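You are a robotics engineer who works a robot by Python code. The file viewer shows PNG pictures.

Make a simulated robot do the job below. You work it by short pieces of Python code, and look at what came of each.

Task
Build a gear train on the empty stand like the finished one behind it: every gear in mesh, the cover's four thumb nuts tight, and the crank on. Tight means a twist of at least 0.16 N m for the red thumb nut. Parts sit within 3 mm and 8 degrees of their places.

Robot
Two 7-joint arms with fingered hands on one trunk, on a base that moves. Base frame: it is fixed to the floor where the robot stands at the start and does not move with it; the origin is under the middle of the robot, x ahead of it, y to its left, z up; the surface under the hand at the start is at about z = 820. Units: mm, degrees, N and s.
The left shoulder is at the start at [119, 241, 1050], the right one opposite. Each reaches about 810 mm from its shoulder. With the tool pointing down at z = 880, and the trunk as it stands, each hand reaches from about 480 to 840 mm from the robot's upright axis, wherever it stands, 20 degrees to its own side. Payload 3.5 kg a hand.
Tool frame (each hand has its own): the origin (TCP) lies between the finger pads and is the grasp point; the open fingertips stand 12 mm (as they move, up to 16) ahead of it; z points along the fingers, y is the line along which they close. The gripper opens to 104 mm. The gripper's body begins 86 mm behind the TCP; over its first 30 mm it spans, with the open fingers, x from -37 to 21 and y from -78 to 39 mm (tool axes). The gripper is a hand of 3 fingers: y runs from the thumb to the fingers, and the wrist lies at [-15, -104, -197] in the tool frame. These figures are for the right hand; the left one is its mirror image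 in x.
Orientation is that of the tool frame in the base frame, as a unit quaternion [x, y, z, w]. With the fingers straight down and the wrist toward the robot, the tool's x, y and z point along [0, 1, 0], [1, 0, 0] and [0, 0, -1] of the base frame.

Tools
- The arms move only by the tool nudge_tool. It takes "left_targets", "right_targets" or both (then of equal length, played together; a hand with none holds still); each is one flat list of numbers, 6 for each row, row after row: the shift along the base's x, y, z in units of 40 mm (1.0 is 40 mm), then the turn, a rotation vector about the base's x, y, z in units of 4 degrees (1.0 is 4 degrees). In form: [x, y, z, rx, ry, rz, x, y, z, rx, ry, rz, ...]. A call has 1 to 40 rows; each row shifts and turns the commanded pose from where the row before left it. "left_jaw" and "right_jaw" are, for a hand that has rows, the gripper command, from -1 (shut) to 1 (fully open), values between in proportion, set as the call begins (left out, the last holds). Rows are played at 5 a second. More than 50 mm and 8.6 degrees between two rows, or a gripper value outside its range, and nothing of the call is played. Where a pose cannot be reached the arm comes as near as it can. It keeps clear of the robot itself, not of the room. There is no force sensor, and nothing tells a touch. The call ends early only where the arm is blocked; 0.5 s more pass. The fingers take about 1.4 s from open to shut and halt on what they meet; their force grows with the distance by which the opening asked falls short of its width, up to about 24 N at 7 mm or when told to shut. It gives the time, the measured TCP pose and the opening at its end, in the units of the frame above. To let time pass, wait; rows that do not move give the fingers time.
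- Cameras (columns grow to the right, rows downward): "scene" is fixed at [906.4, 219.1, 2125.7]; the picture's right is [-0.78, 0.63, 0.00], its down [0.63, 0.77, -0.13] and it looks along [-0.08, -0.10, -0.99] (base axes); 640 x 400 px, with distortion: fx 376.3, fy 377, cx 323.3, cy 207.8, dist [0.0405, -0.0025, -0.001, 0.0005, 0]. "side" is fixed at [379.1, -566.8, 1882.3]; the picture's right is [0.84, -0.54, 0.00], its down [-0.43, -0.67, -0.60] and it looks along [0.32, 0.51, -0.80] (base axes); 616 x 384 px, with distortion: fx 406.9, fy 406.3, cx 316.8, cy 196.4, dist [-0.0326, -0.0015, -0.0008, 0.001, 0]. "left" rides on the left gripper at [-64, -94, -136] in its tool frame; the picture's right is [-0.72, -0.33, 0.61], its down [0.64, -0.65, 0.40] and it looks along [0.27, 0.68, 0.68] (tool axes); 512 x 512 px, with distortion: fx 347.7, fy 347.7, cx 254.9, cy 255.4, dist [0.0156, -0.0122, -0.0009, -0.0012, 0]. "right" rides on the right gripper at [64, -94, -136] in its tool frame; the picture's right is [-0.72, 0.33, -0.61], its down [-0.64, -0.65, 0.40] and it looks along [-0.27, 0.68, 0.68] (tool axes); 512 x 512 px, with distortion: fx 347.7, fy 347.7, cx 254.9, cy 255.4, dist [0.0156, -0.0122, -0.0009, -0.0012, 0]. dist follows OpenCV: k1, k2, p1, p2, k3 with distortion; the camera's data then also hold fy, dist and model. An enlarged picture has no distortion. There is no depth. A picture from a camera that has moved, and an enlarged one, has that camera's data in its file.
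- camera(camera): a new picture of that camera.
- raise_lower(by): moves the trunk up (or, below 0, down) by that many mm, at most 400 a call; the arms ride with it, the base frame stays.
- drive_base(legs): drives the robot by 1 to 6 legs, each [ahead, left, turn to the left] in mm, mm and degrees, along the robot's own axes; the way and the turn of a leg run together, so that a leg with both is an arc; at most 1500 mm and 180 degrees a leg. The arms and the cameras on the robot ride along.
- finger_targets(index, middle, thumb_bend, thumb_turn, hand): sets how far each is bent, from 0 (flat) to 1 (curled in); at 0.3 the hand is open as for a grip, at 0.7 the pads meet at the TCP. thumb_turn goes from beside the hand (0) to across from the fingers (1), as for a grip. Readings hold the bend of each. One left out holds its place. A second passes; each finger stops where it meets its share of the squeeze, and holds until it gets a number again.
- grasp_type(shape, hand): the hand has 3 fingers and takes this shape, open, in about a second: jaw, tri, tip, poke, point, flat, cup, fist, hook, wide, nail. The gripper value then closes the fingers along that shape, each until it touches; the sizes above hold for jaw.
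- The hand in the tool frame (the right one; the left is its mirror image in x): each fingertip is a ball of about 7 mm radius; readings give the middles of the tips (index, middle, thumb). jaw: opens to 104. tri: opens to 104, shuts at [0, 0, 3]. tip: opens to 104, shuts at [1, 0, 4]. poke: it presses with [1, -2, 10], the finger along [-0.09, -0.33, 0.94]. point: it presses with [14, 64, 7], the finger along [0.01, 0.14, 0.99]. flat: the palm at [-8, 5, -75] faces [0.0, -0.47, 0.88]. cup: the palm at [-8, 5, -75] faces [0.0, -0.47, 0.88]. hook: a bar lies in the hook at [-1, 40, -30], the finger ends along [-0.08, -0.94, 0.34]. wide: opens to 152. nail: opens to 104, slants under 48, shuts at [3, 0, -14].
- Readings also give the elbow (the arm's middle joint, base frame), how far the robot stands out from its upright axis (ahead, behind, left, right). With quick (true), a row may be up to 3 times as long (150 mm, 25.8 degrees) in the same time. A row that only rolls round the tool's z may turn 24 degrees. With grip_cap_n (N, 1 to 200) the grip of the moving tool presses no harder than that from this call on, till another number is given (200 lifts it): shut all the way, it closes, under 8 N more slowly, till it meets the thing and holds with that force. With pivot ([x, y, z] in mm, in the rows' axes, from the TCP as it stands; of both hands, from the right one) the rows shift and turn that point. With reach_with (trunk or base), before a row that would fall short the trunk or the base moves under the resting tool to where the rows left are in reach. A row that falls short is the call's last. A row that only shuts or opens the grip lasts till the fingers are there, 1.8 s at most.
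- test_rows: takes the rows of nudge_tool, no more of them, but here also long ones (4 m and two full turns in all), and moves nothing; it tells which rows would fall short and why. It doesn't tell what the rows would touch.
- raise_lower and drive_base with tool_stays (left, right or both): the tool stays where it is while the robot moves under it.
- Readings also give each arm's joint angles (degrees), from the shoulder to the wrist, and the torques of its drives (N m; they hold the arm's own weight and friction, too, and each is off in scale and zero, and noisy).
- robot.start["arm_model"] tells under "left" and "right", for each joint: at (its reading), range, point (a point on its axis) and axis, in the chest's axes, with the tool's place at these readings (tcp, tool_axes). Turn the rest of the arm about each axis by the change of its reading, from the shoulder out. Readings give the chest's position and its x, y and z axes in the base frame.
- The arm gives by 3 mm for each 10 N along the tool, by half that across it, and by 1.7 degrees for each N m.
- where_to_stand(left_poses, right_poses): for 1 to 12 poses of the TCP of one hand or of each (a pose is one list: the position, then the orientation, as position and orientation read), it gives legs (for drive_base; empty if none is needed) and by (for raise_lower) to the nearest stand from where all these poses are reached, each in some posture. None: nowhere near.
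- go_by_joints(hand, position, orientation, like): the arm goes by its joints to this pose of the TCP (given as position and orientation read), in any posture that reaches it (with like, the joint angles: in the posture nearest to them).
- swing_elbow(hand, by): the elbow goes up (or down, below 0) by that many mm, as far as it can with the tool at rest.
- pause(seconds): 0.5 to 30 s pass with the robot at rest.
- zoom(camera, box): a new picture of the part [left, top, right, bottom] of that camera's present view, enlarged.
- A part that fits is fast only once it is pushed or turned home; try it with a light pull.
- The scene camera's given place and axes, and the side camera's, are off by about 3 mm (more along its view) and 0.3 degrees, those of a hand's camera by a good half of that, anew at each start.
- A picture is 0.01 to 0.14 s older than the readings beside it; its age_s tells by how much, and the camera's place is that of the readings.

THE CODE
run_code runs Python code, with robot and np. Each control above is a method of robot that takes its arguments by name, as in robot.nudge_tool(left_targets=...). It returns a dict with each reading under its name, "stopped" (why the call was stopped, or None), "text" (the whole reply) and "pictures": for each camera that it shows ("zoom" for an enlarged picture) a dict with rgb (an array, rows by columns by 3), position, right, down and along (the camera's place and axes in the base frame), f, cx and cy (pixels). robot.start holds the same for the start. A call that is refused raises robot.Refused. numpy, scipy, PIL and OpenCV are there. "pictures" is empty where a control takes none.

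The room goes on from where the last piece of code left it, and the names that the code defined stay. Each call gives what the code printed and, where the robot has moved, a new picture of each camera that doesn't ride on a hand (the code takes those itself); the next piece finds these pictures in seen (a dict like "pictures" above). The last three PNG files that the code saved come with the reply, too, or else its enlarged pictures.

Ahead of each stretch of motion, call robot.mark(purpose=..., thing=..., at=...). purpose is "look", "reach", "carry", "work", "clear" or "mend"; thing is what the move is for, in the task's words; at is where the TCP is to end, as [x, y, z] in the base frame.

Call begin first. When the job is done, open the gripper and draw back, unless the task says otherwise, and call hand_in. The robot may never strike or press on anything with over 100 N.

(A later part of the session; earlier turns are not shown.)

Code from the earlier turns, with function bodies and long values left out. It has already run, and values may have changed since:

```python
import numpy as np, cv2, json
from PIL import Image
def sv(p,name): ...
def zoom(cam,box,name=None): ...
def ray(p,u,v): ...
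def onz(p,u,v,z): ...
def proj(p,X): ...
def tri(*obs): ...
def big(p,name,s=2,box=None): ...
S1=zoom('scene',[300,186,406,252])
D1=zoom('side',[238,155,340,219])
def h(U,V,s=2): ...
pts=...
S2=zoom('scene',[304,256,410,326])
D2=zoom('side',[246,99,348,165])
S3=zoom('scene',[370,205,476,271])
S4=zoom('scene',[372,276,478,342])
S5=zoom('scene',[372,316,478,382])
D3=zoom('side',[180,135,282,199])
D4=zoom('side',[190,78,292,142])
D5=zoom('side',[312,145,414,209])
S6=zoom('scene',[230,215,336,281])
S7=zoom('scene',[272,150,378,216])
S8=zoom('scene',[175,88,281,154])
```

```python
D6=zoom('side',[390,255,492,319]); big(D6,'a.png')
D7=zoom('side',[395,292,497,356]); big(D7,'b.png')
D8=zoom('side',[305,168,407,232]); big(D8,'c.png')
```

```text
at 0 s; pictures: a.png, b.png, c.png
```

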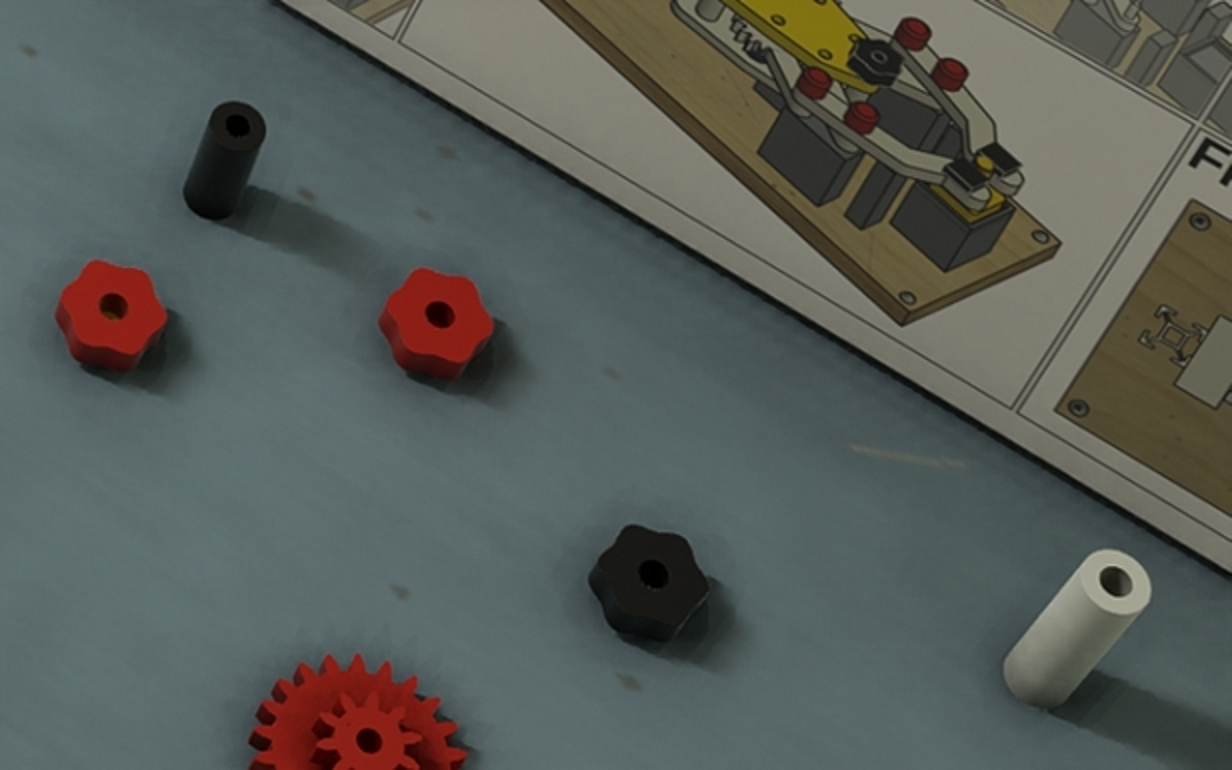

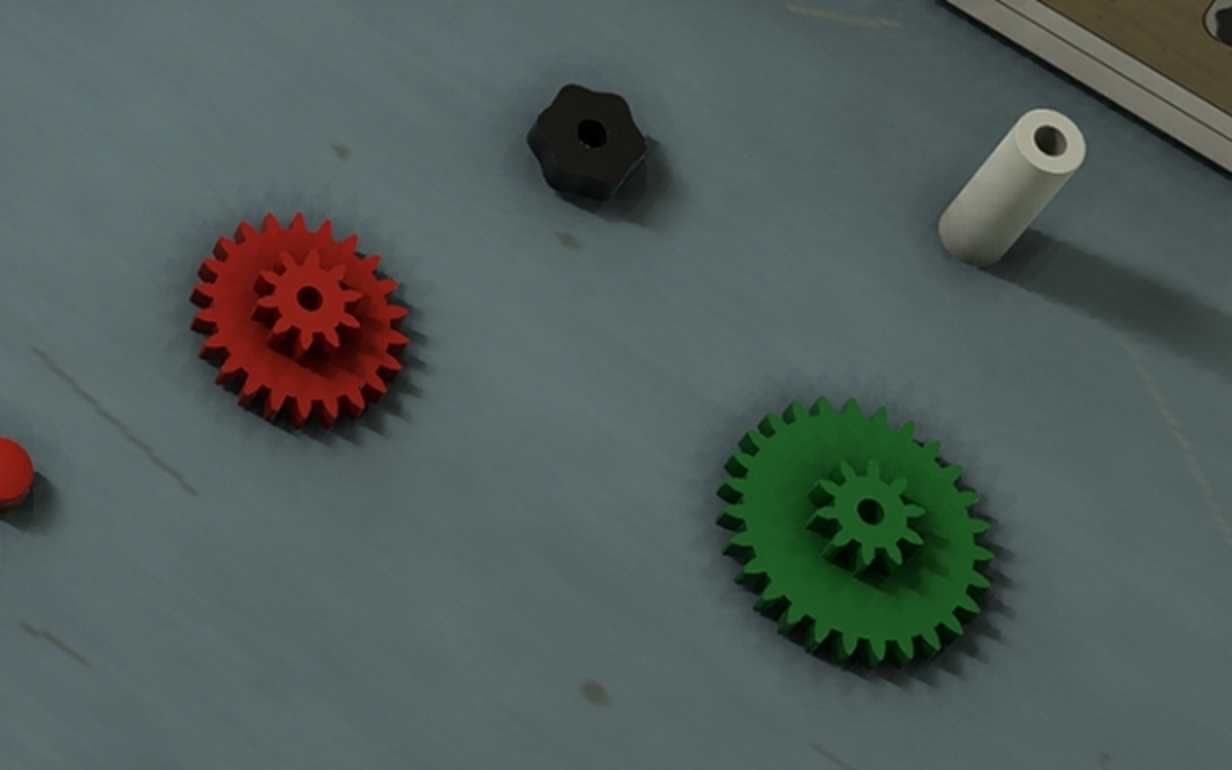

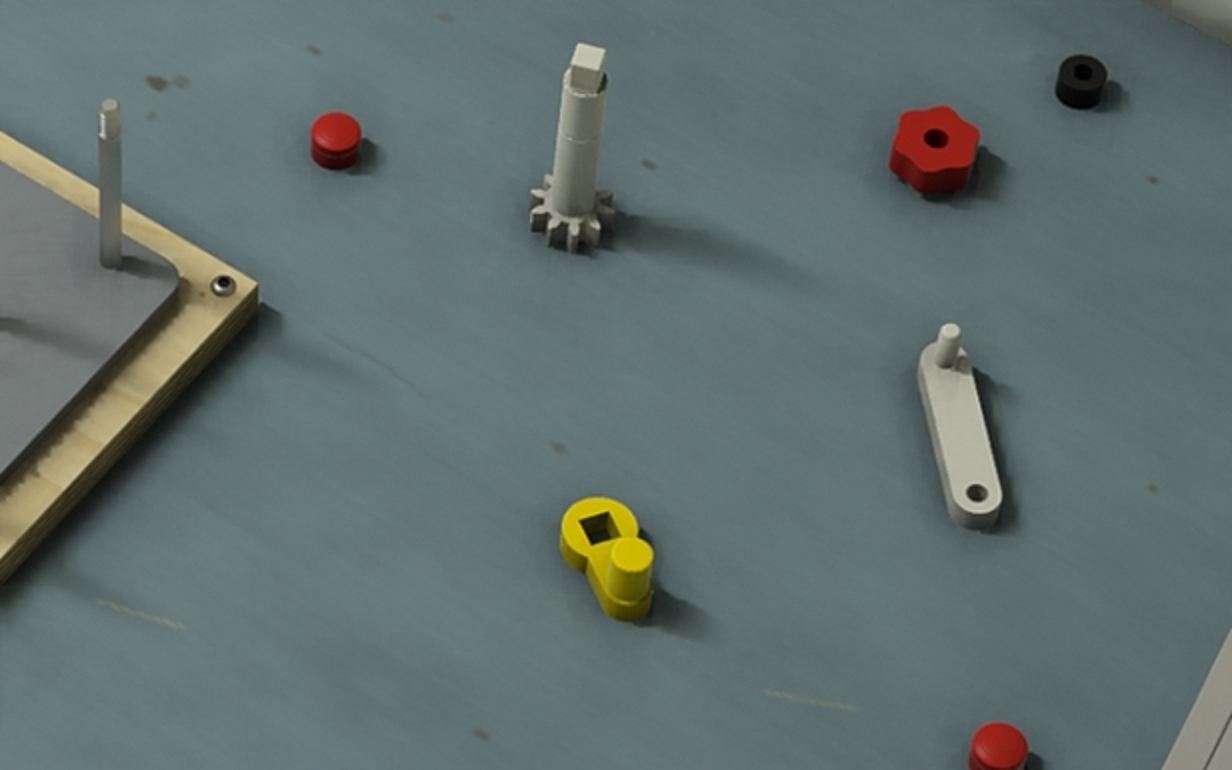

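```python
L1=zoom('left',[255,125,405,275]); big(L1,'a.png')
R1=zoom('right',[0,30,150,180]); big(R1,'b.png')
R2=zoom('right',[100,30,250,180]); big(R2,'c.png')
print({a:b for a,b in L1.items() if a!='rgb'})
```

```text
{'position': array([ 302.2,  169.1, 1280.7]), 'right': array([-0.33, -0.72, -0.61]), 'down': array([-0.65,  0.64, -0.41]), 'along': array([ 0.68,  0.27, -0.68]), 'f': 1187.7, 'cx': -0.3, 'cy': 444.3, 'age_s': 0.035}
at 0 s; pictures: a.png, b.png, c.png
```

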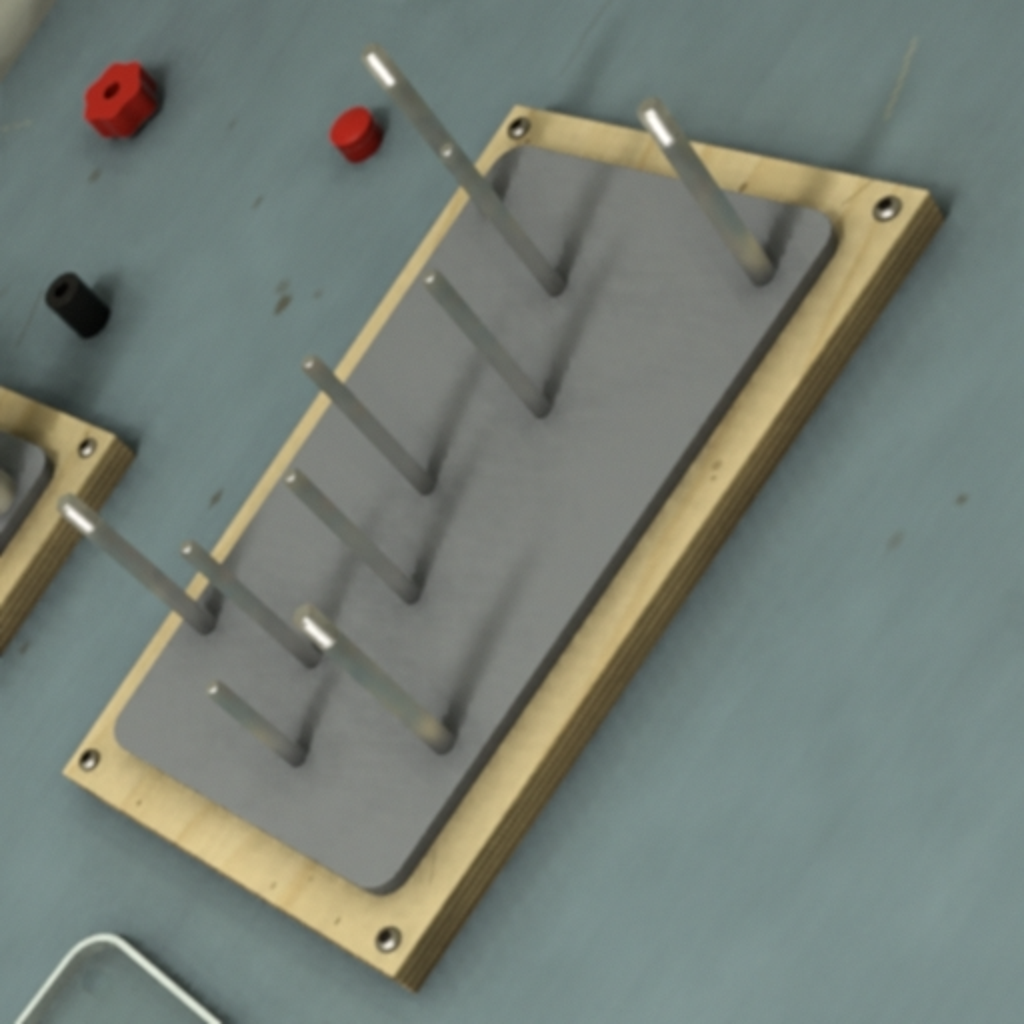

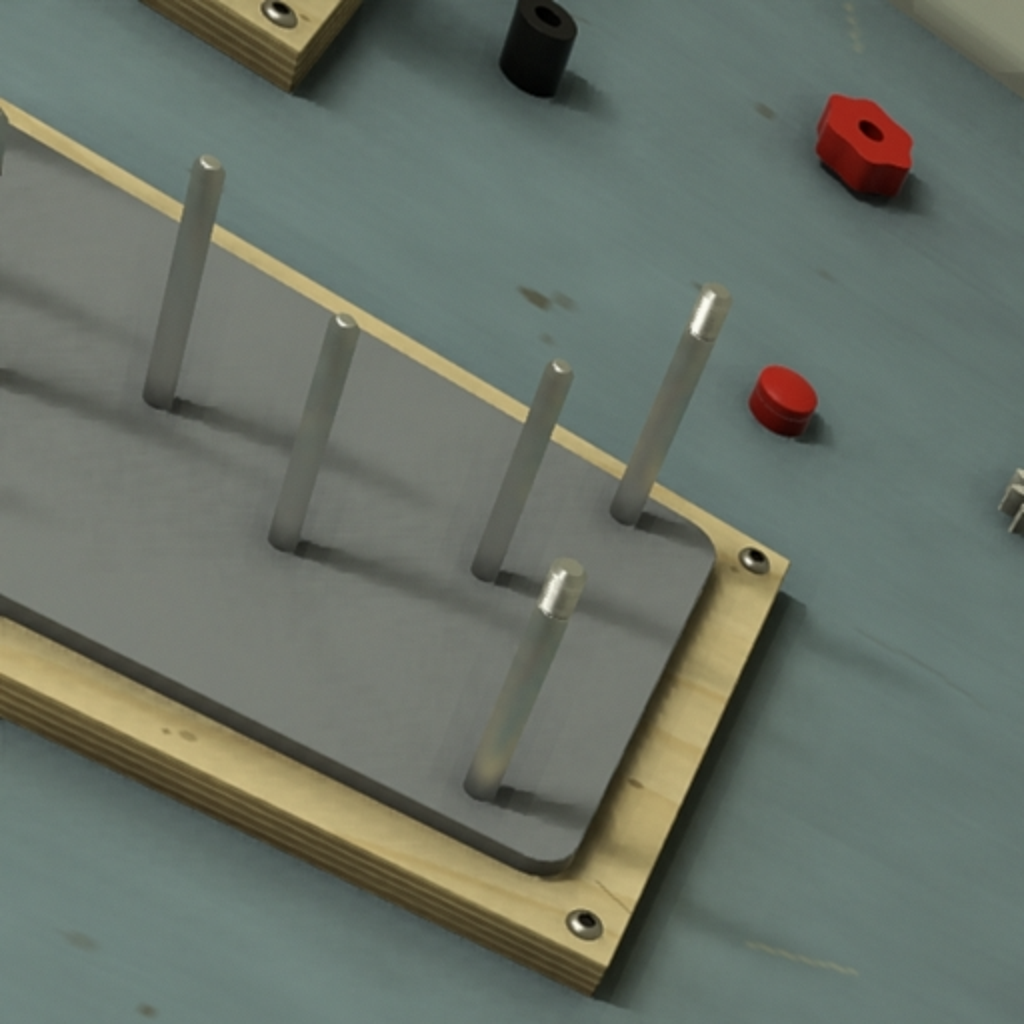

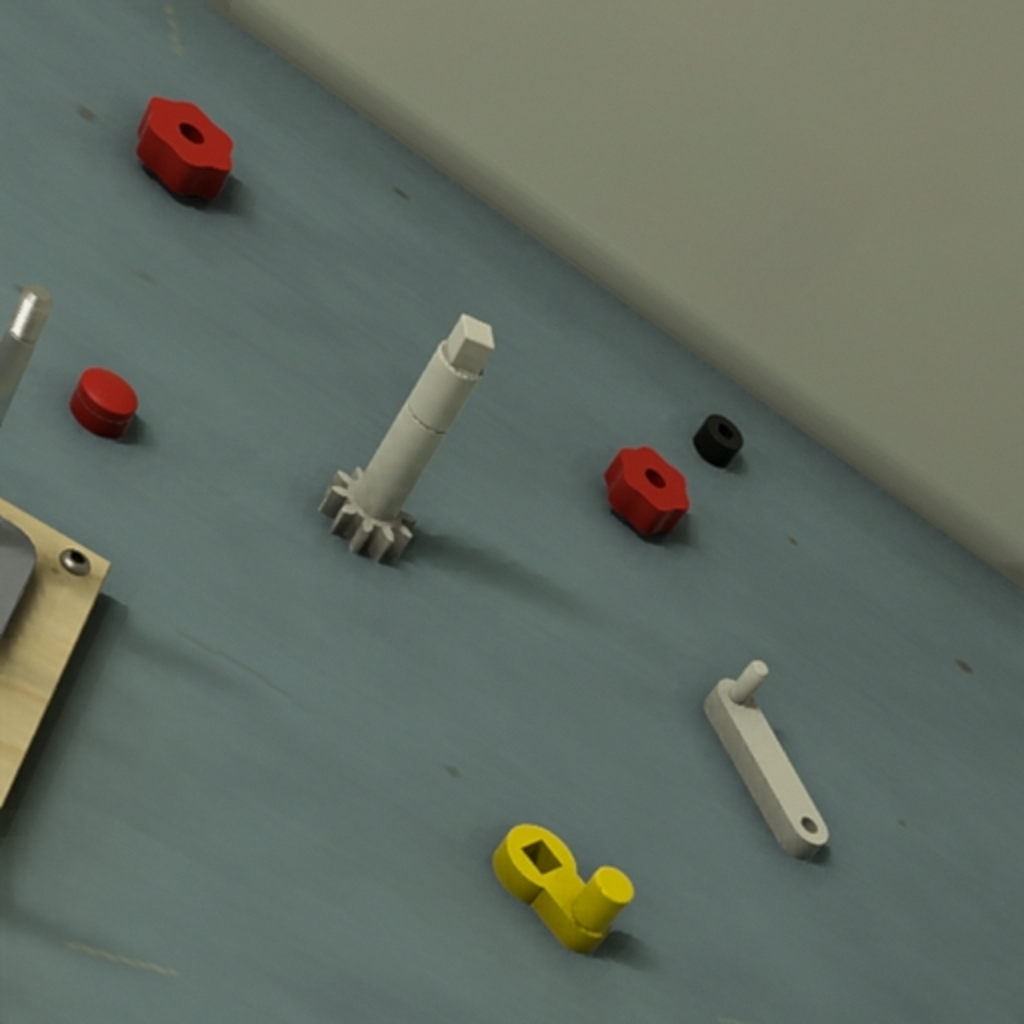

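```python
from scipy.optimize import least_squares
from scipy.spatial.transform import Rotation as Ro
for p in (S1,S2,S3,S4,S5,S6,S7,S8): p['cam']='scene'
for p in (D1,D2,D3,D4,D5,D6,D7,D8): p['cam']='side'
L1['cam']='left'; R1['cam']='right'; R2['cam']='right'
OBS={}
def add(name,p,U,V,s=2): OBS.setdefault(name,[]).append((p,*h(U,V,s)))
for k,(a,b) in pts.items():
    if k[0]!='f': add(k,S1,*a); add(k,D1,*b)
for k,a in {'s1':(886,207),'s2':(518,127),'s3':(387,938),'s4':(89,759),'blue':(431,278),'red':(310,364),'orange':(293,477),'yellow':(188,548),'white':(215,689),'green':(447,152),'nutA':(111,91),'k18':(61,290),'m1':(87,447),'d1':(282,304),'d2':(961,498)}.items(): add(k,L1,*a)
for k,a in {'s1':(585,920),'s2':(755,556),'blue':(344,320),'red':(208,161),'green':(561,366),'P1':(567,568),'P2':(716,291),'nutA':(870,130),'k18':(548,15),'m1':(280,10),'d1':(535,297),'d2':(147,1011)}.items(): add(k,R1,*a)
for k,a in {'nutA':(191,132),'nutB':(654,478),'k9':(725,429),'shaft':(477,332),'crankH':(541,856),'crankK':(613,885),'d3':(401,192),'d4':(792,540)}.items(): add(k,R2,*a)
for k,a in {'nutA':(796,604),'nutB':(377,306),'k9':(234,421),'k18':(1094,595),'shaft':(710,186),'d1':(1147,332),'d3':(532,677),'d4':(168,317),'d5':(659,282)}.items(): add(k,S6,*a)
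for k,a in {'nutA':(441,158),'nutB':(852,414),'k9':(998,348),'k18':(152,130),'shaft':(505,334),'d1':(73,359),'d3':(701,158),'d4':(1069,456),'d5':(565,441)}.items(): add(k,D5,*a)
for k,a in {'crankH':(182,606),'crankK':(149,540),'gO':(1134,267),'d2':(1028,420)}.items(): add(k,S7,*a)
for k,a in {'crankH':(599,527),'crankK':(631,554)}.items(): add(k,D8,*a)
for k,a in {'gG':(317,140),'gR':(715,252),'w4':(137,329),'nutC':(892,586),'nutD':(632,607),'k36':(783,691),'bn1':(486,411),'d6':(533,37),'d7':(682,412)}.items(): add(k,S8,*a)
for k,a in {'w4':(1115,580),'nutC':(113,305),'nutD':(439,314),'k36':(237,125),'bn1':(653,573),'d7':(400,592)}.items(): add(k,D6,*a)
for k,a in {'gG':(870,511),'gR':(309,298),'d6':(594,692)}.items(): add(k,D7,*a)
for k,a in {'gB':(899,674),'knob':(505,377),'cW':(637,138),'cP3':(491,123),'cP4':(760,305),'cP2':(499,699),'cG':(423,572),'cB':(426,440),'cO':(539,279),'cY':(636,238),'d8':(833,509),'d9':(255,707)}.items(): add(k,S3,*a)
for k,a in {'gB':(324,168),'knob':(622,387),'cW':(415,612),'cP3':(557,637),'cP4':(343,467),'cP2':(702,207),'cG':(743,301),'cB':(708,397),'cO':(554,510),'cY':(446,534),'d8':(332,326),'d9':(932,233)}.items(): add(k,D3,*a)
for k,a in {'w1':(489,119),'w2':(246,568),'gY':(730,470),'gs':(923,301),'d10':(846,635),'d11':(1166,626)}.items(): add(k,S4,*a)
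for k,a in {'k27':(657,301),'w3':(808,606),'d12':(1232,580)}.items(): add(k,S5,*a)
for k,a in {'w1':(645,605),'w2':(942,361),'gY':(507,463),'gs':(298,555),'d10':(445,398),'d11':(176,383),'k27':(639,283),'w3':(585,69),'d12':(236,160)}.items(): add(k,D4,*a)
for k,a in {'m1':(429,26),'m2':(220,384),'m3':(1043,393),'m4':(839,760),'mN1':(497,123),'mN2':(329,411),'mN3':(920,376),'mN4':(755,669),'mSq':(916,530),'mK':(982,574),'mKnob':(654,387),'mG':(449,324),'mB':(583,321),'mO':(757,429),'mY':(808,529)}.items(): add(k,S2,*a)
for k,a in {'m1':(727,707),'m2':(967,475),'m3':(199,409),'mN1':(680,452),'mN2':(871,278),'mN3':(323,258),'mN4':(518,96),'mSq':(354,174),'mK':(304,117),'mKnob':(570,252),'mG':(750,358),'mB':(625,351),'mO':(481,269)}.items(): add(k,D2,*a)
CAMS=['scene','side','left','right']
CORR={c:np.zeros(6) for c in CAMS}
def fix(p,corr=None):
    c=(corr or CORR)[p['cam']]
    M=np.stack([p['right'],p['down'],p['along']],1)
    U,_,Vt=np.linalg.svd(M); M=U@Vt
    q=dict(p); q['position']=np.array(p['position'])+M@c[:3]
    M=M@Ro.from_rotvec(np.radians(c[3:])).as_matrix()
    q['right'],q['down'],q['along']=M.T
    return q
def BA(extra=None,verbose=True):
    names=[k for k,v in OBS.items() if len(set(id(o[0]) for o in v))>1 and len(set(tuple(np.round(o[0]['position'])) for o in v))>1]
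    X0=np.array([tri(*[(fix(p),u,v) for p,u,v in OBS[k]])[0] for k in names])
    sig={'scene':[3,3,5,.3,.3,.3],'side':[3,3,5,.3,.3,.3],'left':[1.7,1.7,2.5,.18,.18,.18],'right':[1.7,1.7,2.5,.18,.18,.18]}
    def res(x,ret=False):
        corr={c:x[6*i:6*i+6] for i,c in enumerate(CAMS)}; X=dict(zip(names,x[24:].reshape(-1,3)))
        cache={}; r=[]
        for k in names:
            for p,u,v in OBS[k]:
                if id(p) not in cache: cache[id(p)]=fix(p,corr)
                q=cache[id(p)]; e=(proj(q,X[k])[0]-[u,v])
                d=np.linalg.norm(X[k]-q['position'])
                r+=list(e*d/q['f']/p.get('sig',0.3))
        for c in CAMS: r+=list(corr[c]/sig[c])
        # level: things of equal height
        for grp,s in ((['s1','s2','s3','s4','m1','m2','m3','gs'],.3),(['P1','P2','P3','P4'],.3),(['green','blue','red','orange','yellow','mG','mB','mO'],.3),(['nutA','nutB','nutC','nutD','bn1'],.3),(['w1','w2','w3','w4'],.3),(['gG','gR','gB','gY'],.3),([n for n in names if n[0]=='d' and n[1].isdigit()],.6)):
            z=np.array([X[g][2] for g in grp if g in X]); r+=list((z-z.mean())/s)
        if extra: r+=extra(corr,X)
        if ret: return corr,X
        return np.array(r)
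    x0=np.concatenate([np.concatenate([CORR[c] for c in CAMS]),X0.ravel()])
    s=least_squares(res,x0,loss='soft_l1',f_scale=2)
    corr,X=res(s.x,True); CORR.update(corr)
    cov=np.linalg.inv(s.jac.T@s.jac); i=24+3*names.index('red')
    print('rms',np.sqrt(np.mean(s.fun**2)),'sd red',np.sqrt(np.diag(cov)[i:i+3])); print(corr)
    return X
import time; t=time.time()
W=BA()
for k,v in W.items(): print(k,v,tri(*[(fix(p),u,vv) for p,u,vv in OBS[k]])[1])
print(time.time()-t)
```

```text
rms 0.39175596500183857 sd red [1.89 1.51 2.23]
{'scene': array([ 1.85,  1.67,  0.53,  0.08,  0.01, -0.01]), 'side': array([-1.06,  2.71,  3.62,  0.34,  0.17,  0.08]), 'left': array([-0.98,  0.49,  0.4 , -0.17,  0.24,  0.13]), 'right': array([ 2.04,  0.45,  0.72,  0.06, -0.01, -0.1 ])}
P1 [729.61  95.78 900.78] [0.34, 0.27, 0.3]
P2 [816.07 127.55 900.93] [0.21, 0.24, 0.28]
P3 [682.38 223.74 900.84] [0.1, 0.1]
P4 [768.91 255.45 900.83] [0.03, 0.03]
green [774.98 130.91 894.33] [0.09, 0.11, 0.14, 0.22]
blue [745.01 153.89 894.41] [0.1, 0.11, 0.1, 0.08]
red [752.28 187.93 894.33] [0.1, 0.02, 0.18, 0.21]
orange [726.31 207.82 894.4 ] [0.19, 0.21, 0.34]
yellow [732.65 237.62 894.38] [0.07, 0.07, 0.05]
white [710.24 255.27 874.76] [0.07, 0.07, 0.06]
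s1 [724.7   64.87 830.95] [0.19, 0.33, 0.07, 0.27]
s2 [839.43 107.17 830.97] [0.12, 0.19, 0.2, 0.33]
s3 [651.96 262.48 830.97] [0.18, 0.15, 0.25]
s4 [766.79 304.78 830.82] [0.09, 0.15, 0.1]
nutA [994.62 183.63 830.66] [0.16, 0.13, 0.07, 0.08, 0.05]
k18 [927.72 234.48 835.49] [0.11, 0.16, 0.15, 0.13]
m1 [867.84 256.45 830.88] [0.14, 0.06, 0.14, 0.16]
d1 [869.26 186.38 817.75] [0.19, 0.16, 0.06, 0.04]
d2 [653.74 100.4  817.5 ] [0.3, 0.29, 0.25]
nutB [1034.78   43.17  830.47] [0.16, 0.18, 0.18]
k9 [1086.98   42.43  826.83] [0.18, 0.29, 0.23]
shaft [938.75  82.29 886.99] [0.02, 0.07, 0.08]
crankH [880.33 -10.83 825.57] [0.04, 0.03, 0.05]
crankK [875.97 -29.37 838.84] [0.1, 0.14, 0.18]
d3 [1066.63  151.97  817.51] [0.13, 0.17, 0.2]
d4 [1084.7     6.07  817.41] [0.15, 0.14, 0.04]
d5 [969.13  86.82 817.36] [0.1, 0.1]
gG [ 892.92 -487.11  834.4 ] [0.14, 0.14]
gR [ 821.99 -384.75  834.39] [0.03, 0.03]
w4 [ 967.24 -452.82  872.64] [0.09, 0.09]
nutC [ 843.53 -271.81  830.69] [0.07, 0.07]
nutD [ 906.84 -315.13  830.61] [0.02, 0.02]
k36 [ 888.1  -258.21  853.37] [0.07, 0.07]
bn1 [ 904.22 -389.88  830.77] [0.01, 0.01]
d6 [ 822.44 -481.49  817.32] [0.05, 0.05]
d7 [ 858.82 -359.25  817.32] [0.03, 0.03]
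gB [595.5  489.33 834.37] [0.1, 0.1]
knob [629.48 355.01 844.03] [0.28, 0.28]
cW [550.25 329.14 823.04] [0.13, 0.13]
cP3 [579.85 299.45 823.11] [0.17, 0.17]
cP4 [554.74 387.66 824.4 ] [0.0, 0.0]
cP2 [685.69 425.39 822.95] [0.02, 0.02]
cG [679.08 384.63 823.17] [0.05, 0.05]
cB [653.98 356.74 822.96] [0.0, 0.0]
cO [598.67 342.23 822.68] [0.02, 0.02]
cY [569.31 350.85 822.49] [0.12, 0.12]
d8 [575.17 445.8  817.51] [0.06, 0.06]
d9 [740.18 384.14 817.36] [0.01, 0.01]
w1 [738.53 474.42 872.54] [0.14, 0.14]
w2 [866.02 522.8  872.65] [0.2, 0.2]
gY [744.23 596.11 834.48] [0.03, 0.03]
gs [671.79 596.6  830.96] [0.13, 0.13]
d10 [746.64 654.89 817.51] [0.26, 0.26]
d11 [675.65 709.35 817.44] [0.07, 0.07]
k27 [814.86 641.27 844.13] [0.13, 0.13]
w3 [836.68 715.24 872.54] [0.08, 0.08]
d12 [738.93 805.12 817.43] [0.02, 0.02]
m2 [982.4  298.69 831.01] [0.16, 0.16]
m3 [794.99 454.07 830.96] [0.31, 0.31]
mN1 [872.53 287.09 909.12] [0.03, 0.03]
mN2 [958.98 318.67 909.29] [0.02, 0.02]
mN3 [825.39 414.81 909.34] [0.11, 0.11]
mN4 [911.82 446.64 909.24] [0.08, 0.08]
mSq [853.22 446.62 905.55] [0.08, 0.08]
mK [847.2  464.86 917.65] [0.03, 0.03]
mKnob [884.92 369.52 917.1 ] [0.01, 0.01]
mG [918.31 322.52 894.44] [0.08, 0.08]
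mB [888.48 345.58 894.36] [0.14, 0.14]
mO [869.76 399.41 894.58] [0.25, 0.25]
38.46310210227966
at 0 s; pictures: none, as the robot has not moved
```

```python
SC=robot.camera(camera='scene')['pictures']['scene']; SC['cam']='scene'
SD=robot.camera(camera='side')['pictures']['side']; SD['cam']='side'
def ortho(p,x0,x1,y0,y1,z,res=1.0):
    # picture: up = +x, left = +y
    xs=np.arange(x1,x0,-res); ys=np.arange(y1,y0,-res)
    XX,YY=np.meshgrid(xs,ys,indexing='ij')
    uv=proj(fix(p),np.stack([XX.ravel(),YY.ravel(),np.full(XX.size,z)],1)).astype(np.float32)
    return cv2.remap(p['rgb'],uv[:,0].reshape(XX.shape),uv[:,1].reshape(XX.shape),cv2.INTER_CUBIC)
im=ortho(SC,-100,1300,-900,1000,817.4,1.5).copy()
for x in range(0,1300,200):
    r=int((1300-x)/1.5); cv2.line(im,(0,r),(im.shape[1],r),(255,255,0),1); cv2.putText(im,str(x),(2,r-3),0,.45,(255,255,0),1)
for y in range(-800,1000,200):
    c=int((1000-y)/1.5); cv2.line(im,(c,0),(c,im.shape[0]),(255,255,0),1); cv2.putText(im,str(y),(c+2,14),0,.45,(255,255,0),1)
Image.fromarray(im).save('a.png')
p=zoom('scene',[320,0,640,200]); big(p,'b.png')
p=zoom('side',[0,100,420,384]); big(p,'c.png')
W['gO']=onz(fix(S7),*h(1134,267),834.4); print(W['gO'])
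```

```text
[604.17  86.88 834.4 ]
at 0 s; pictures: a.png, b.png, c.png
```

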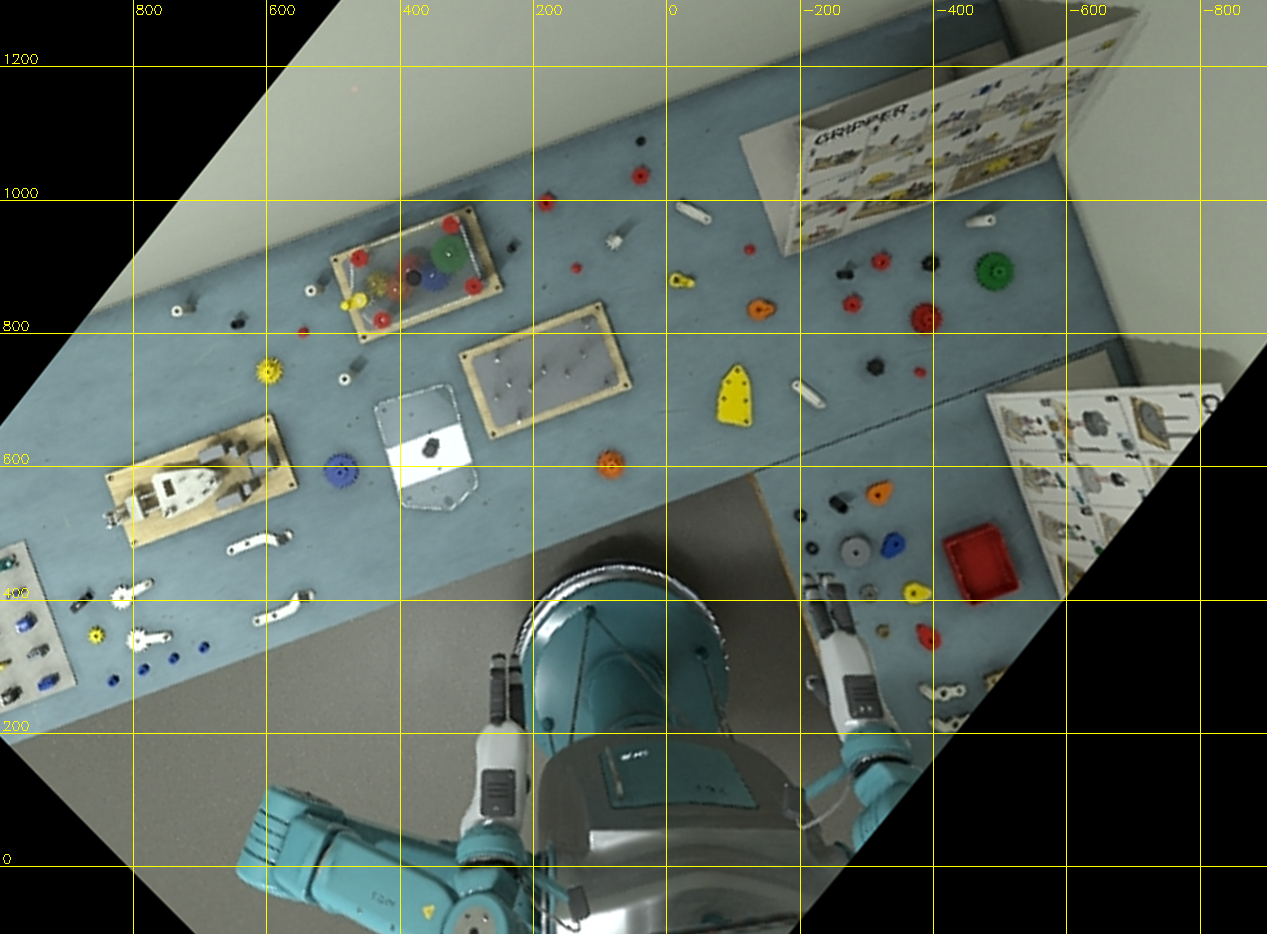

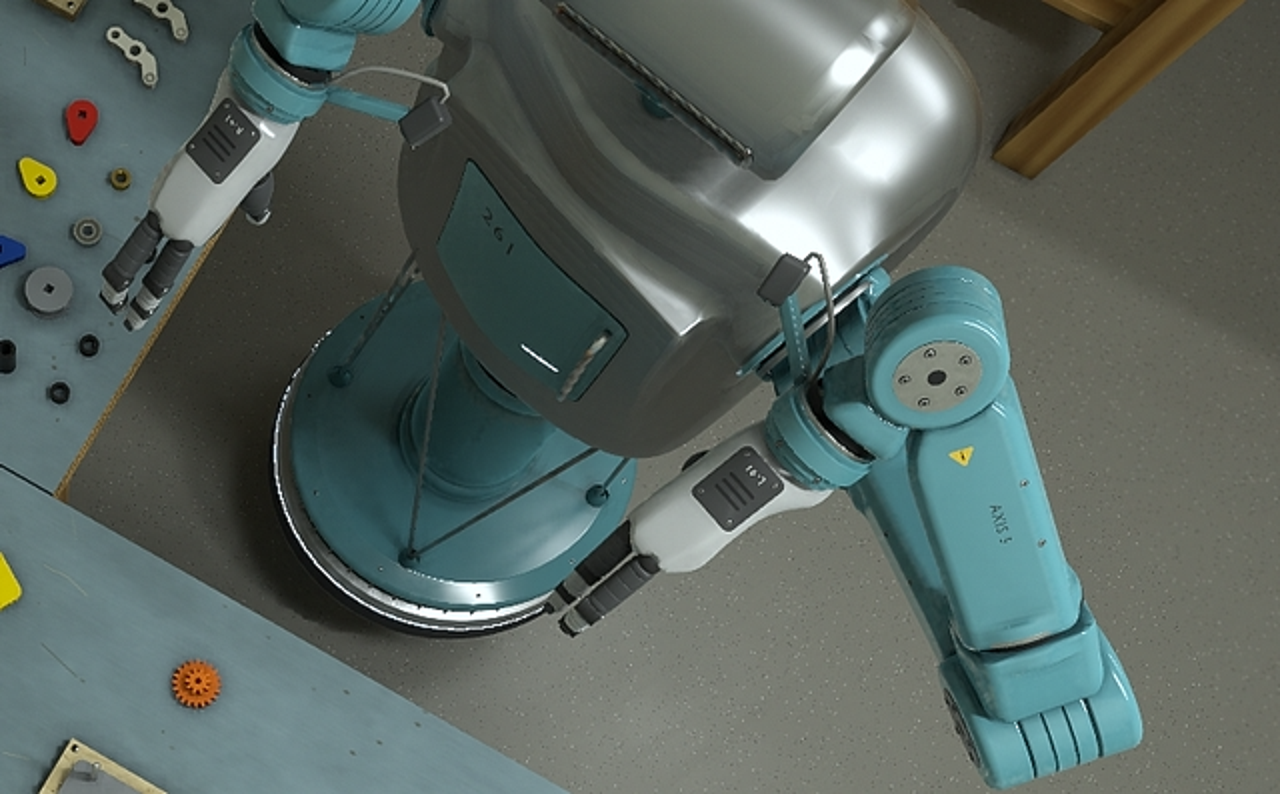

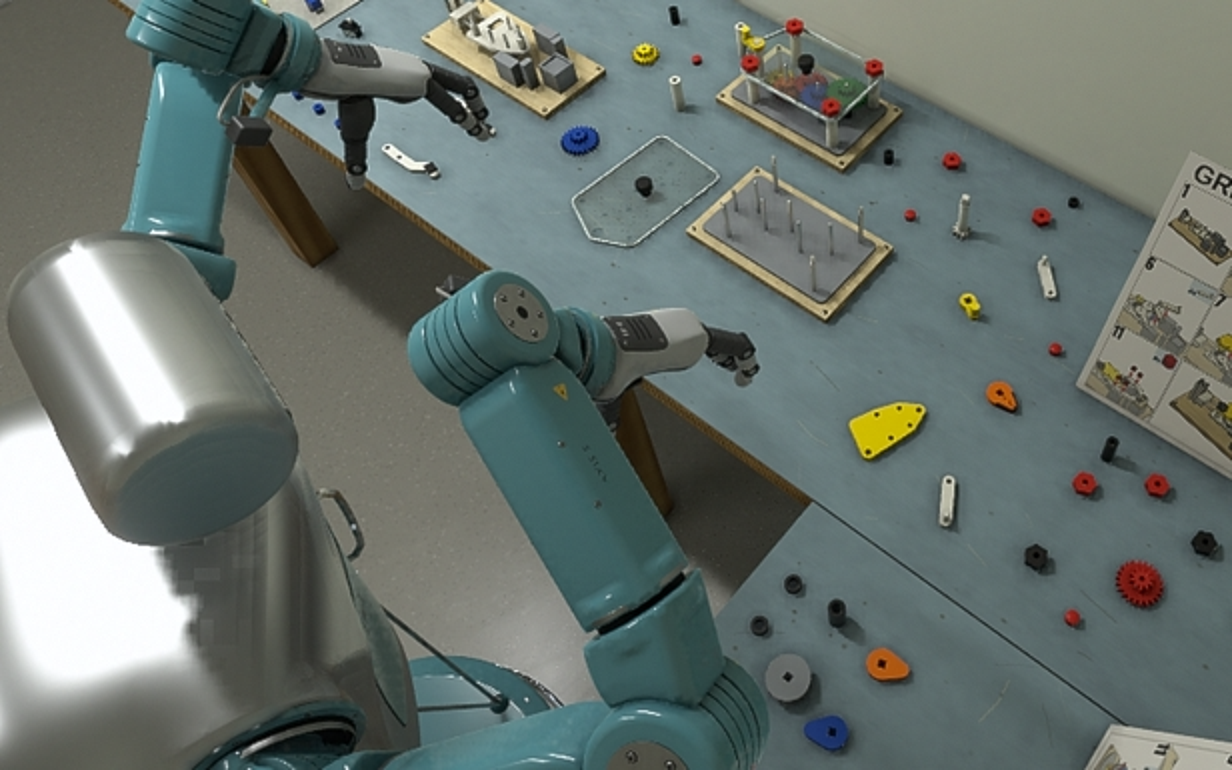

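```python
th=np.arctan2(W['P1'][0]-W['P3'][0]+W['P2'][0]-W['P4'][0],W['P3'][1]-W['P1'][1]+W['P4'][1]-W['P2'][1]); print(np.degrees(th))
nn=np.array([np.cos(th),np.sin(th),0]); tt=np.array([-np.sin(th),np.cos(th),0])
def nt(X): return np.array([X@nn,X@tt,X[2]])
print('wall',nt(onz(fix(S6),*h(0,456),817.4)),nt(onz(fix(S6),*h(550,790),817.4)),nt(onz(fix(S5),*h(0,293),817.4)),nt(onz(fix(S5),*h(820,790),817.4)))
print('front',nt(onz(fix(S7),*h(1200,0),817.4)),nt(onz(fix(S3),*h(1180,0),817.4)),'corner',nt(onz(fix(SC),334,124,817.4)))
for k in 'P1 P2 P3 P4 green blue red orange yellow white k9 k18 k27 k36 w1 w2 w3 w4 shaft gY gO gR gB gG nutA nutB nutC nutD crankH crankK knob mN1 mN2 mN3 mN4 mKnob'.split(): print(k,nt(W[k]))
p=zoom('side',[195,195,297,259]); big(p,'a.png'); HR=p; HR['cam']='side'
p=zoom('side',[95,105,197,169]); big(p,'b.png'); HL=p; HL['cam']='side'
p=zoom('scene',[440,105,546,171]); big(p,'c.png'); HL2=p; HL2['cam']='scene'
```

```text
20.250344637232068
wall [1077.8  -390.06  817.4 ] [1077.55 -205.49  817.4 ] [1078.42  171.35  817.4 ] [1077.83  428.51  817.4 ]
front [ 512.44 -151.29  817.4 ] [512.78 235.81 817.4 ] corner [ 498.21 -314.97  817.4 ]
P1 [ 717.67 -162.68  900.78]
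P2 [ 809.77 -162.8   900.93]
P3 [717.64 -26.28 900.84]
P4 [809.8  -26.47 900.83]
green [ 772.39 -145.42  894.33]
blue [ 752.22 -113.49  894.41]
red [770.83 -84.07 894.33]
orange [753.35 -56.42 894.4 ]
yellow [769.61 -30.65 894.38]
white [754.7   -6.34 874.76]
k9 [1034.48 -336.42  826.83]
k18 [ 951.53 -101.12  835.49]
k27 [986.45 319.59 844.13]
k36 [ 743.83 -549.64  853.37]
w1 [857.08 189.47 872.54]
w2 [993.45 190.74 872.65]
w3 [1032.52  381.43  872.54]
w4 [ 750.72 -759.61  872.64]
shaft [ 909.21 -247.72  886.99]
gY [904.55 301.67 834.48]
gO [ 596.9  -127.61  834.4 ]
gR [ 638.01 -645.48  834.39]
gB [728.05 252.96 834.37]
gG [ 669.13 -766.06  834.4 ]
nutA [ 996.7  -171.98  830.66]
nutB [ 985.76 -317.66  830.47]
nutC [ 697.31 -546.97  830.69]
nutD [ 741.71 -609.53  830.61]
crankH [ 822.17 -314.86  825.57]
crankK [ 811.66 -330.74  838.84]
knob [713.45 115.18 844.03]
mN1 [917.96 -32.66 909.12]
mN2 [1010.    -32.96  909.29]
mN3 [917.94 103.48 909.34]
mN4 [1010.05  103.43  909.24]
mKnob [958.13  40.39 917.1 ]
at 0 s; pictures: a.png, b.png, c.png
```

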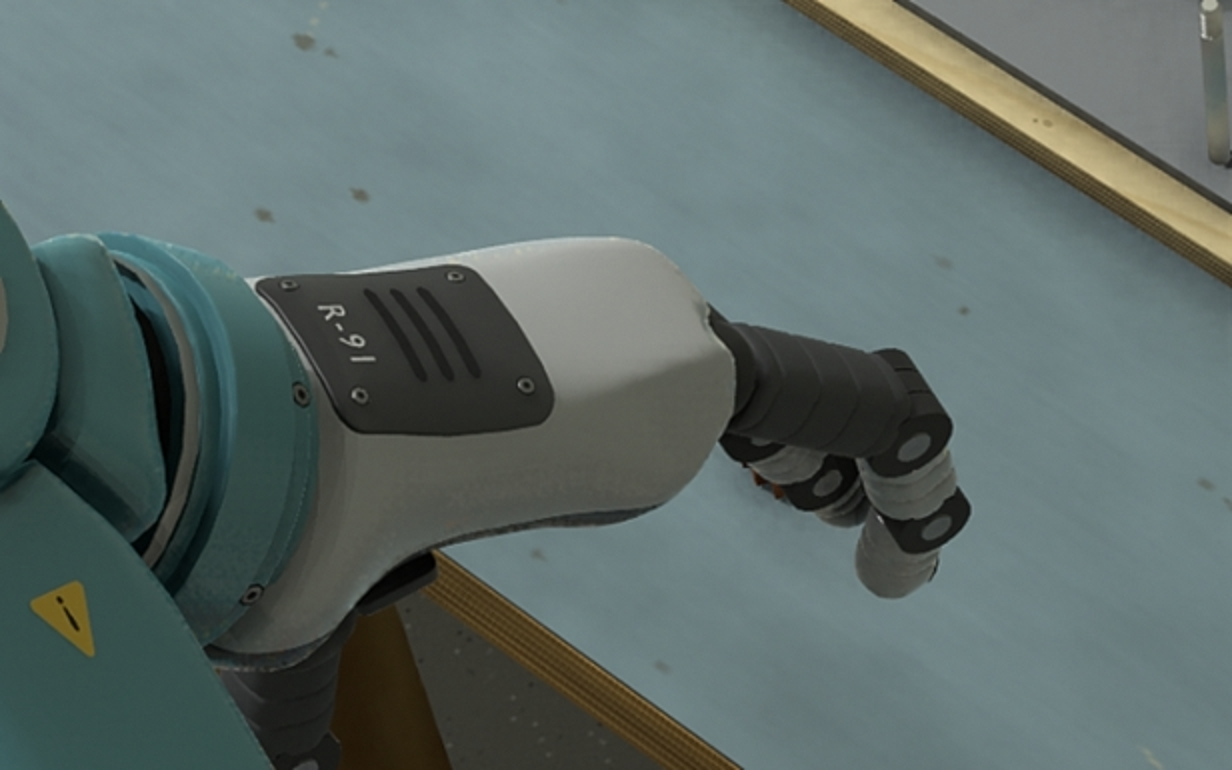

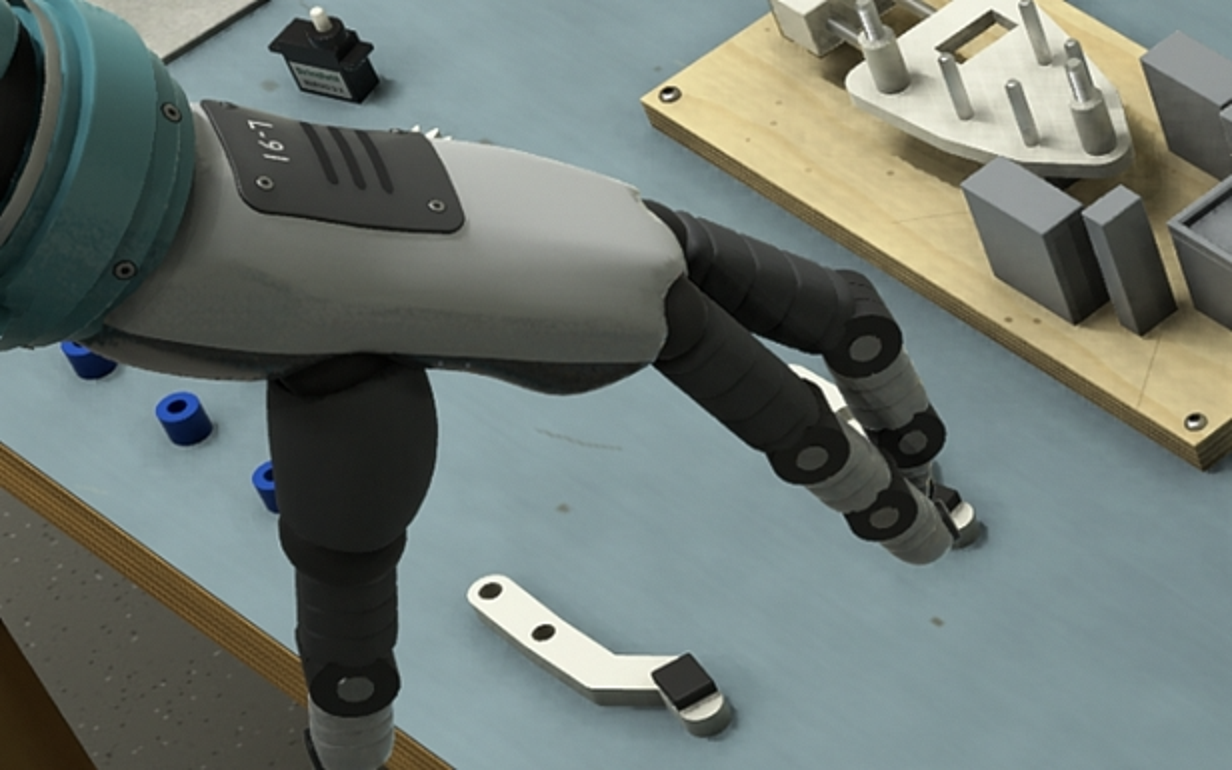

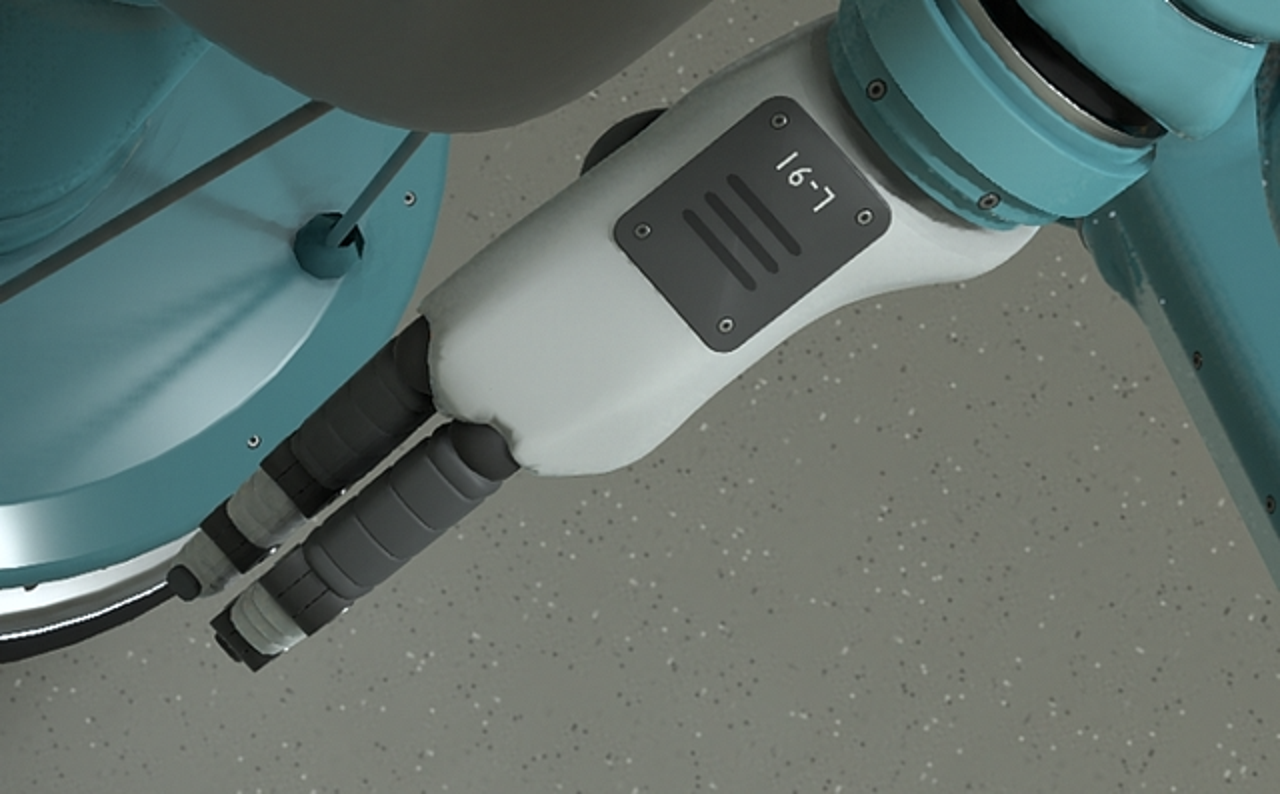

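```python
AM=robot.start['arm_model']
def rod(a,t):
    K=np.array([[0,-a[2],a[1]],[a[2],0,-a[0]],[-a[1],a[0],0]]); return np.eye(3)+np.sin(t)*K+(1-np.cos(t))*K@K
MOD={}
for hd in ('left','right'):
    m=AM[hd]; ax=np.array(m['axis']); ax/=np.linalg.norm(ax,axis=1)[:,None]
    MOD[hd]=dict(at=np.array(m['at']),rng=np.array(m['range']),pt=np.array(m['point']),ax=ax,tcp=np.array(m['tcp']),R=np.array(m['tool_axes']).T)
def fk(hd,q,jac=False):
    m=MOD[hd]; R=np.eye(3); t=np.zeros(3); P=[];A=[]
    for i in range(7):
        P.append(R@m['pt'][i]+t); A.append(R@m['ax'][i])
        Ri=rod(m['ax'][i],np.radians(q[i]-m['at'][i])); ti=m['pt'][i]-Ri@m['pt'][i]
        t=R@ti+t; R=R@Ri
    p=R@m['tcp']+t; Rt=R@m['R']
    if not jac: return p,Rt,np.array(P)
    P=np.array(P);A=np.array(A)
    return p,Rt,P,np.vstack([np.cross(A,p-P).T,A.T*200])
CH0=np.array(robot.start['chest position']); CA0=np.array(robot.start['chest axes']).T
def chest_for(n,t,hdg):
    Rz=rod([0,0,1],np.radians(hdg)); return nn*n+tt*t+Rz@CH0,Rz@CA0
def Rdown(yaw):
    # yaw: direction of tool y (thumb->fingers) in the base frame, degrees
    return rod([0,0,1],np.radians(yaw))@np.array([[0,1,0],[1,0,0],[0,0,-1.]])
def ik(hd,ch,p,R,q0,it=60,marg=3):
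    c,Cm=ch; pc=Cm.T@(p-c); Rc=Cm.T@R; q=np.array(q0,float); lo,hi=(MOD[hd]['rng']+[marg,-marg]).T
    for k in range(it):
        p1,R1_,P,J=fk(hd,q,True)
        e=np.concatenate([pc-p1,200*Ro.from_matrix(Rc@R1_.T).as_rotvec()])
        if np.linalg.norm(e)<0.5: break
        free=np.ones(7,bool)
        for _ in range(3):
            Jf=J*free; dq=Jf.T@np.linalg.solve(Jf@Jf.T+np.eye(6)*30,e)
            bad=((q<=lo+1e-6)&(dq<0))|((q>=hi-1e-6)&(dq>0))
            if not (bad&free).any(): break
            free&=~bad
        dq=np.degrees(dq); dq*=min(1,15/np.abs(dq).max()); q=np.clip(q+dq,lo,hi)
    return q,np.linalg.norm(e),(Cm@P.T).T+c
QN={'left':np.array([90,40,-60,70,70,-60,60.]),'right':np.array([90,40,-60,70,70,-60,60.])}
def yawrange(hd,ch,p,hdg):
    # follow yaw outward from the best start
    sgn=1 if hd=='left' else -1
    best=None
    sh=ch[0]+ch[1]@MOD[hd]['pt'][1]; y0=np.degrees(np.arctan2(*(p-sh)[[1,0]]))
    y0=round(y0/5)*5
    q,e,P=ik(hd,ch,p,Rdown(y0),QN[hd],150)
    if e>1: return None
    out=[]
    for s in (-1,1):
        qq=q.copy(); y=y0
        while abs(y-y0)<200:
            q2,e,P=ik(hd,ch,p,Rdown(y+5*s),qq)
            if e>1 or P[3][2]<900: break
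            qq=q2; y+=5*s
        out.append(y-20)
    return out
t=time.time()
for base in [(230,-60,20),(250,-40,10),(150,-60,20)]:
    ch=chest_for(*base); print(base)
    for k in 'P1 P2 P3 P4 red white k9 k18 k27 k36 w1 w2 w3 w4 shaft gY gO gR gB gG nutA nutB nutC nutD crankH knob'.split():
        p=W[k].copy()
        print('  ',k,[yawrange(hd,ch,p,base[2]) for hd in ('left','right')])
print(time.time()-t)
```

```text
(230, -60, 20)
   P1 [[-160, 45], [-120, 220]]
   P2 [[-115, 35], [-125, 160]]
   P3 [[-230, 120], [-95, 195]]
   P4 [[-145, 105], [-70, 130]]
   red [[-160, 85], [-120, 175]]
   white [[-220, 120], [-70, 160]]
   k9 [None, [-20, -5]]
   k18 [[-50, 15], [-45, 65]]
   k27 [[-25, 65], None]
   k36 [None, [-170, 135]]
   w1 [[-120, 135], None]
   w2 [[-40, 60], None]
   w3 [None, None]
   w4 [None, [-125, 10]]
   shaft [None, [-95, 90]]
   gY [[-70, 110], None]
   gO [[-240, 50], None]
   gR [None, [-170, 150]]
   gB [[-190, 115], None]
   gG [None, [-155, 30]]
   nutA [None, [-35, 40]]
   nutB [None, [-60, 45]]
   nutC [None, [-150, 165]]
   nutD [None, [-180, 90]]
   crankH [None, [-145, 165]]
   knob [[-210, 105], [0, 130]]
(250, -40, 10)
   P1 [[-210, 85], [-130, 220]]
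   P2 [[-150, 70], [-110, 140]]
   P3 [[-235, 105], [-60, 170]]
   P4 [[-215, 120], [-45, 115]]
   red [[-230, 110], [-85, 155]]
   white [[-230, 105], [-45, 140]]
   k9 [None, None]
   k18 [[-90, 50], [-25, 50]]
   k27 [[-55, 100], None]
   k36 [None, [-175, 110]]
   w1 [[-195, 135], None]
   w2 [[-75, 90], None]
   w3 [[-15, 70], None]
   w4 [None, [-115, 5]]
   shaft [[-75, 0], [-85, 75]]
   gY [[-105, 150], None]
   gO [[-260, 30], None]
   gR [None, [-185, 135]]
   gB [None, None]
   gG [None, [-145, 20]]
   nutA [[-40, -5], [-10, 15]]
   nutB [None, [-45, 25]]
   nutC [None, [-160, 165]]
   nutD [None, [-165, 75]]
   crankH [[-90, -15], [-145, 130]]
   knob [None, [25, 110]]
(150, -60, 20)
   P1 [[-120, 40], [-135, 170]]
   P2 [[-75, 15], [-90, 100]]
   P3 [[-155, 110], [-70, 140]]
   P4 [[-95, 70], [-45, 90]]
   red [[-110, 65], [-80, 115]]
   white [[-135, 105], [-55, 115]]
   k9 [None, None]
   k18 [None, None]
   k27 [None, None]
   k36 [None, [-145, 75]]
   w1 [[-70, 90], None]
   w2 [None, None]
   w3 [None, None]
   w4 [None, [-85, -20]]
   shaft [None, [-50, 45]]
   gY [[-30, 65], None]
   gO [[-210, 70], [-105, 230]]
   gR [None, [-180, 80]]
   gB [[-180, 150], None]
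   gG [None, [-125, 10]]
   nutA [None, None]
   nutB [None, None]
   nutC [None, [-175, 105]]
   nutD [None, [-135, 50]]
   crankH [None, [-110, 90]]
   knob [[-205, 130], [0, 100]]
18.339892387390137
at 0 s; pictures: none, as the robot has not moved
```

```python
PS=zoom('scene',[60,0,380,200]); PS['cam']='scene'; big(PS,'a.png')
PD=zoom('side',[250,150,616,384]); PD['cam']='side'; big(PD,'b.png')
R3=zoom('right',[0,270,242,512]); R3['cam']='right'; big(R3,'c.png')
```

```text
at 0 s; pictures: a.png, b.png, c.png
```

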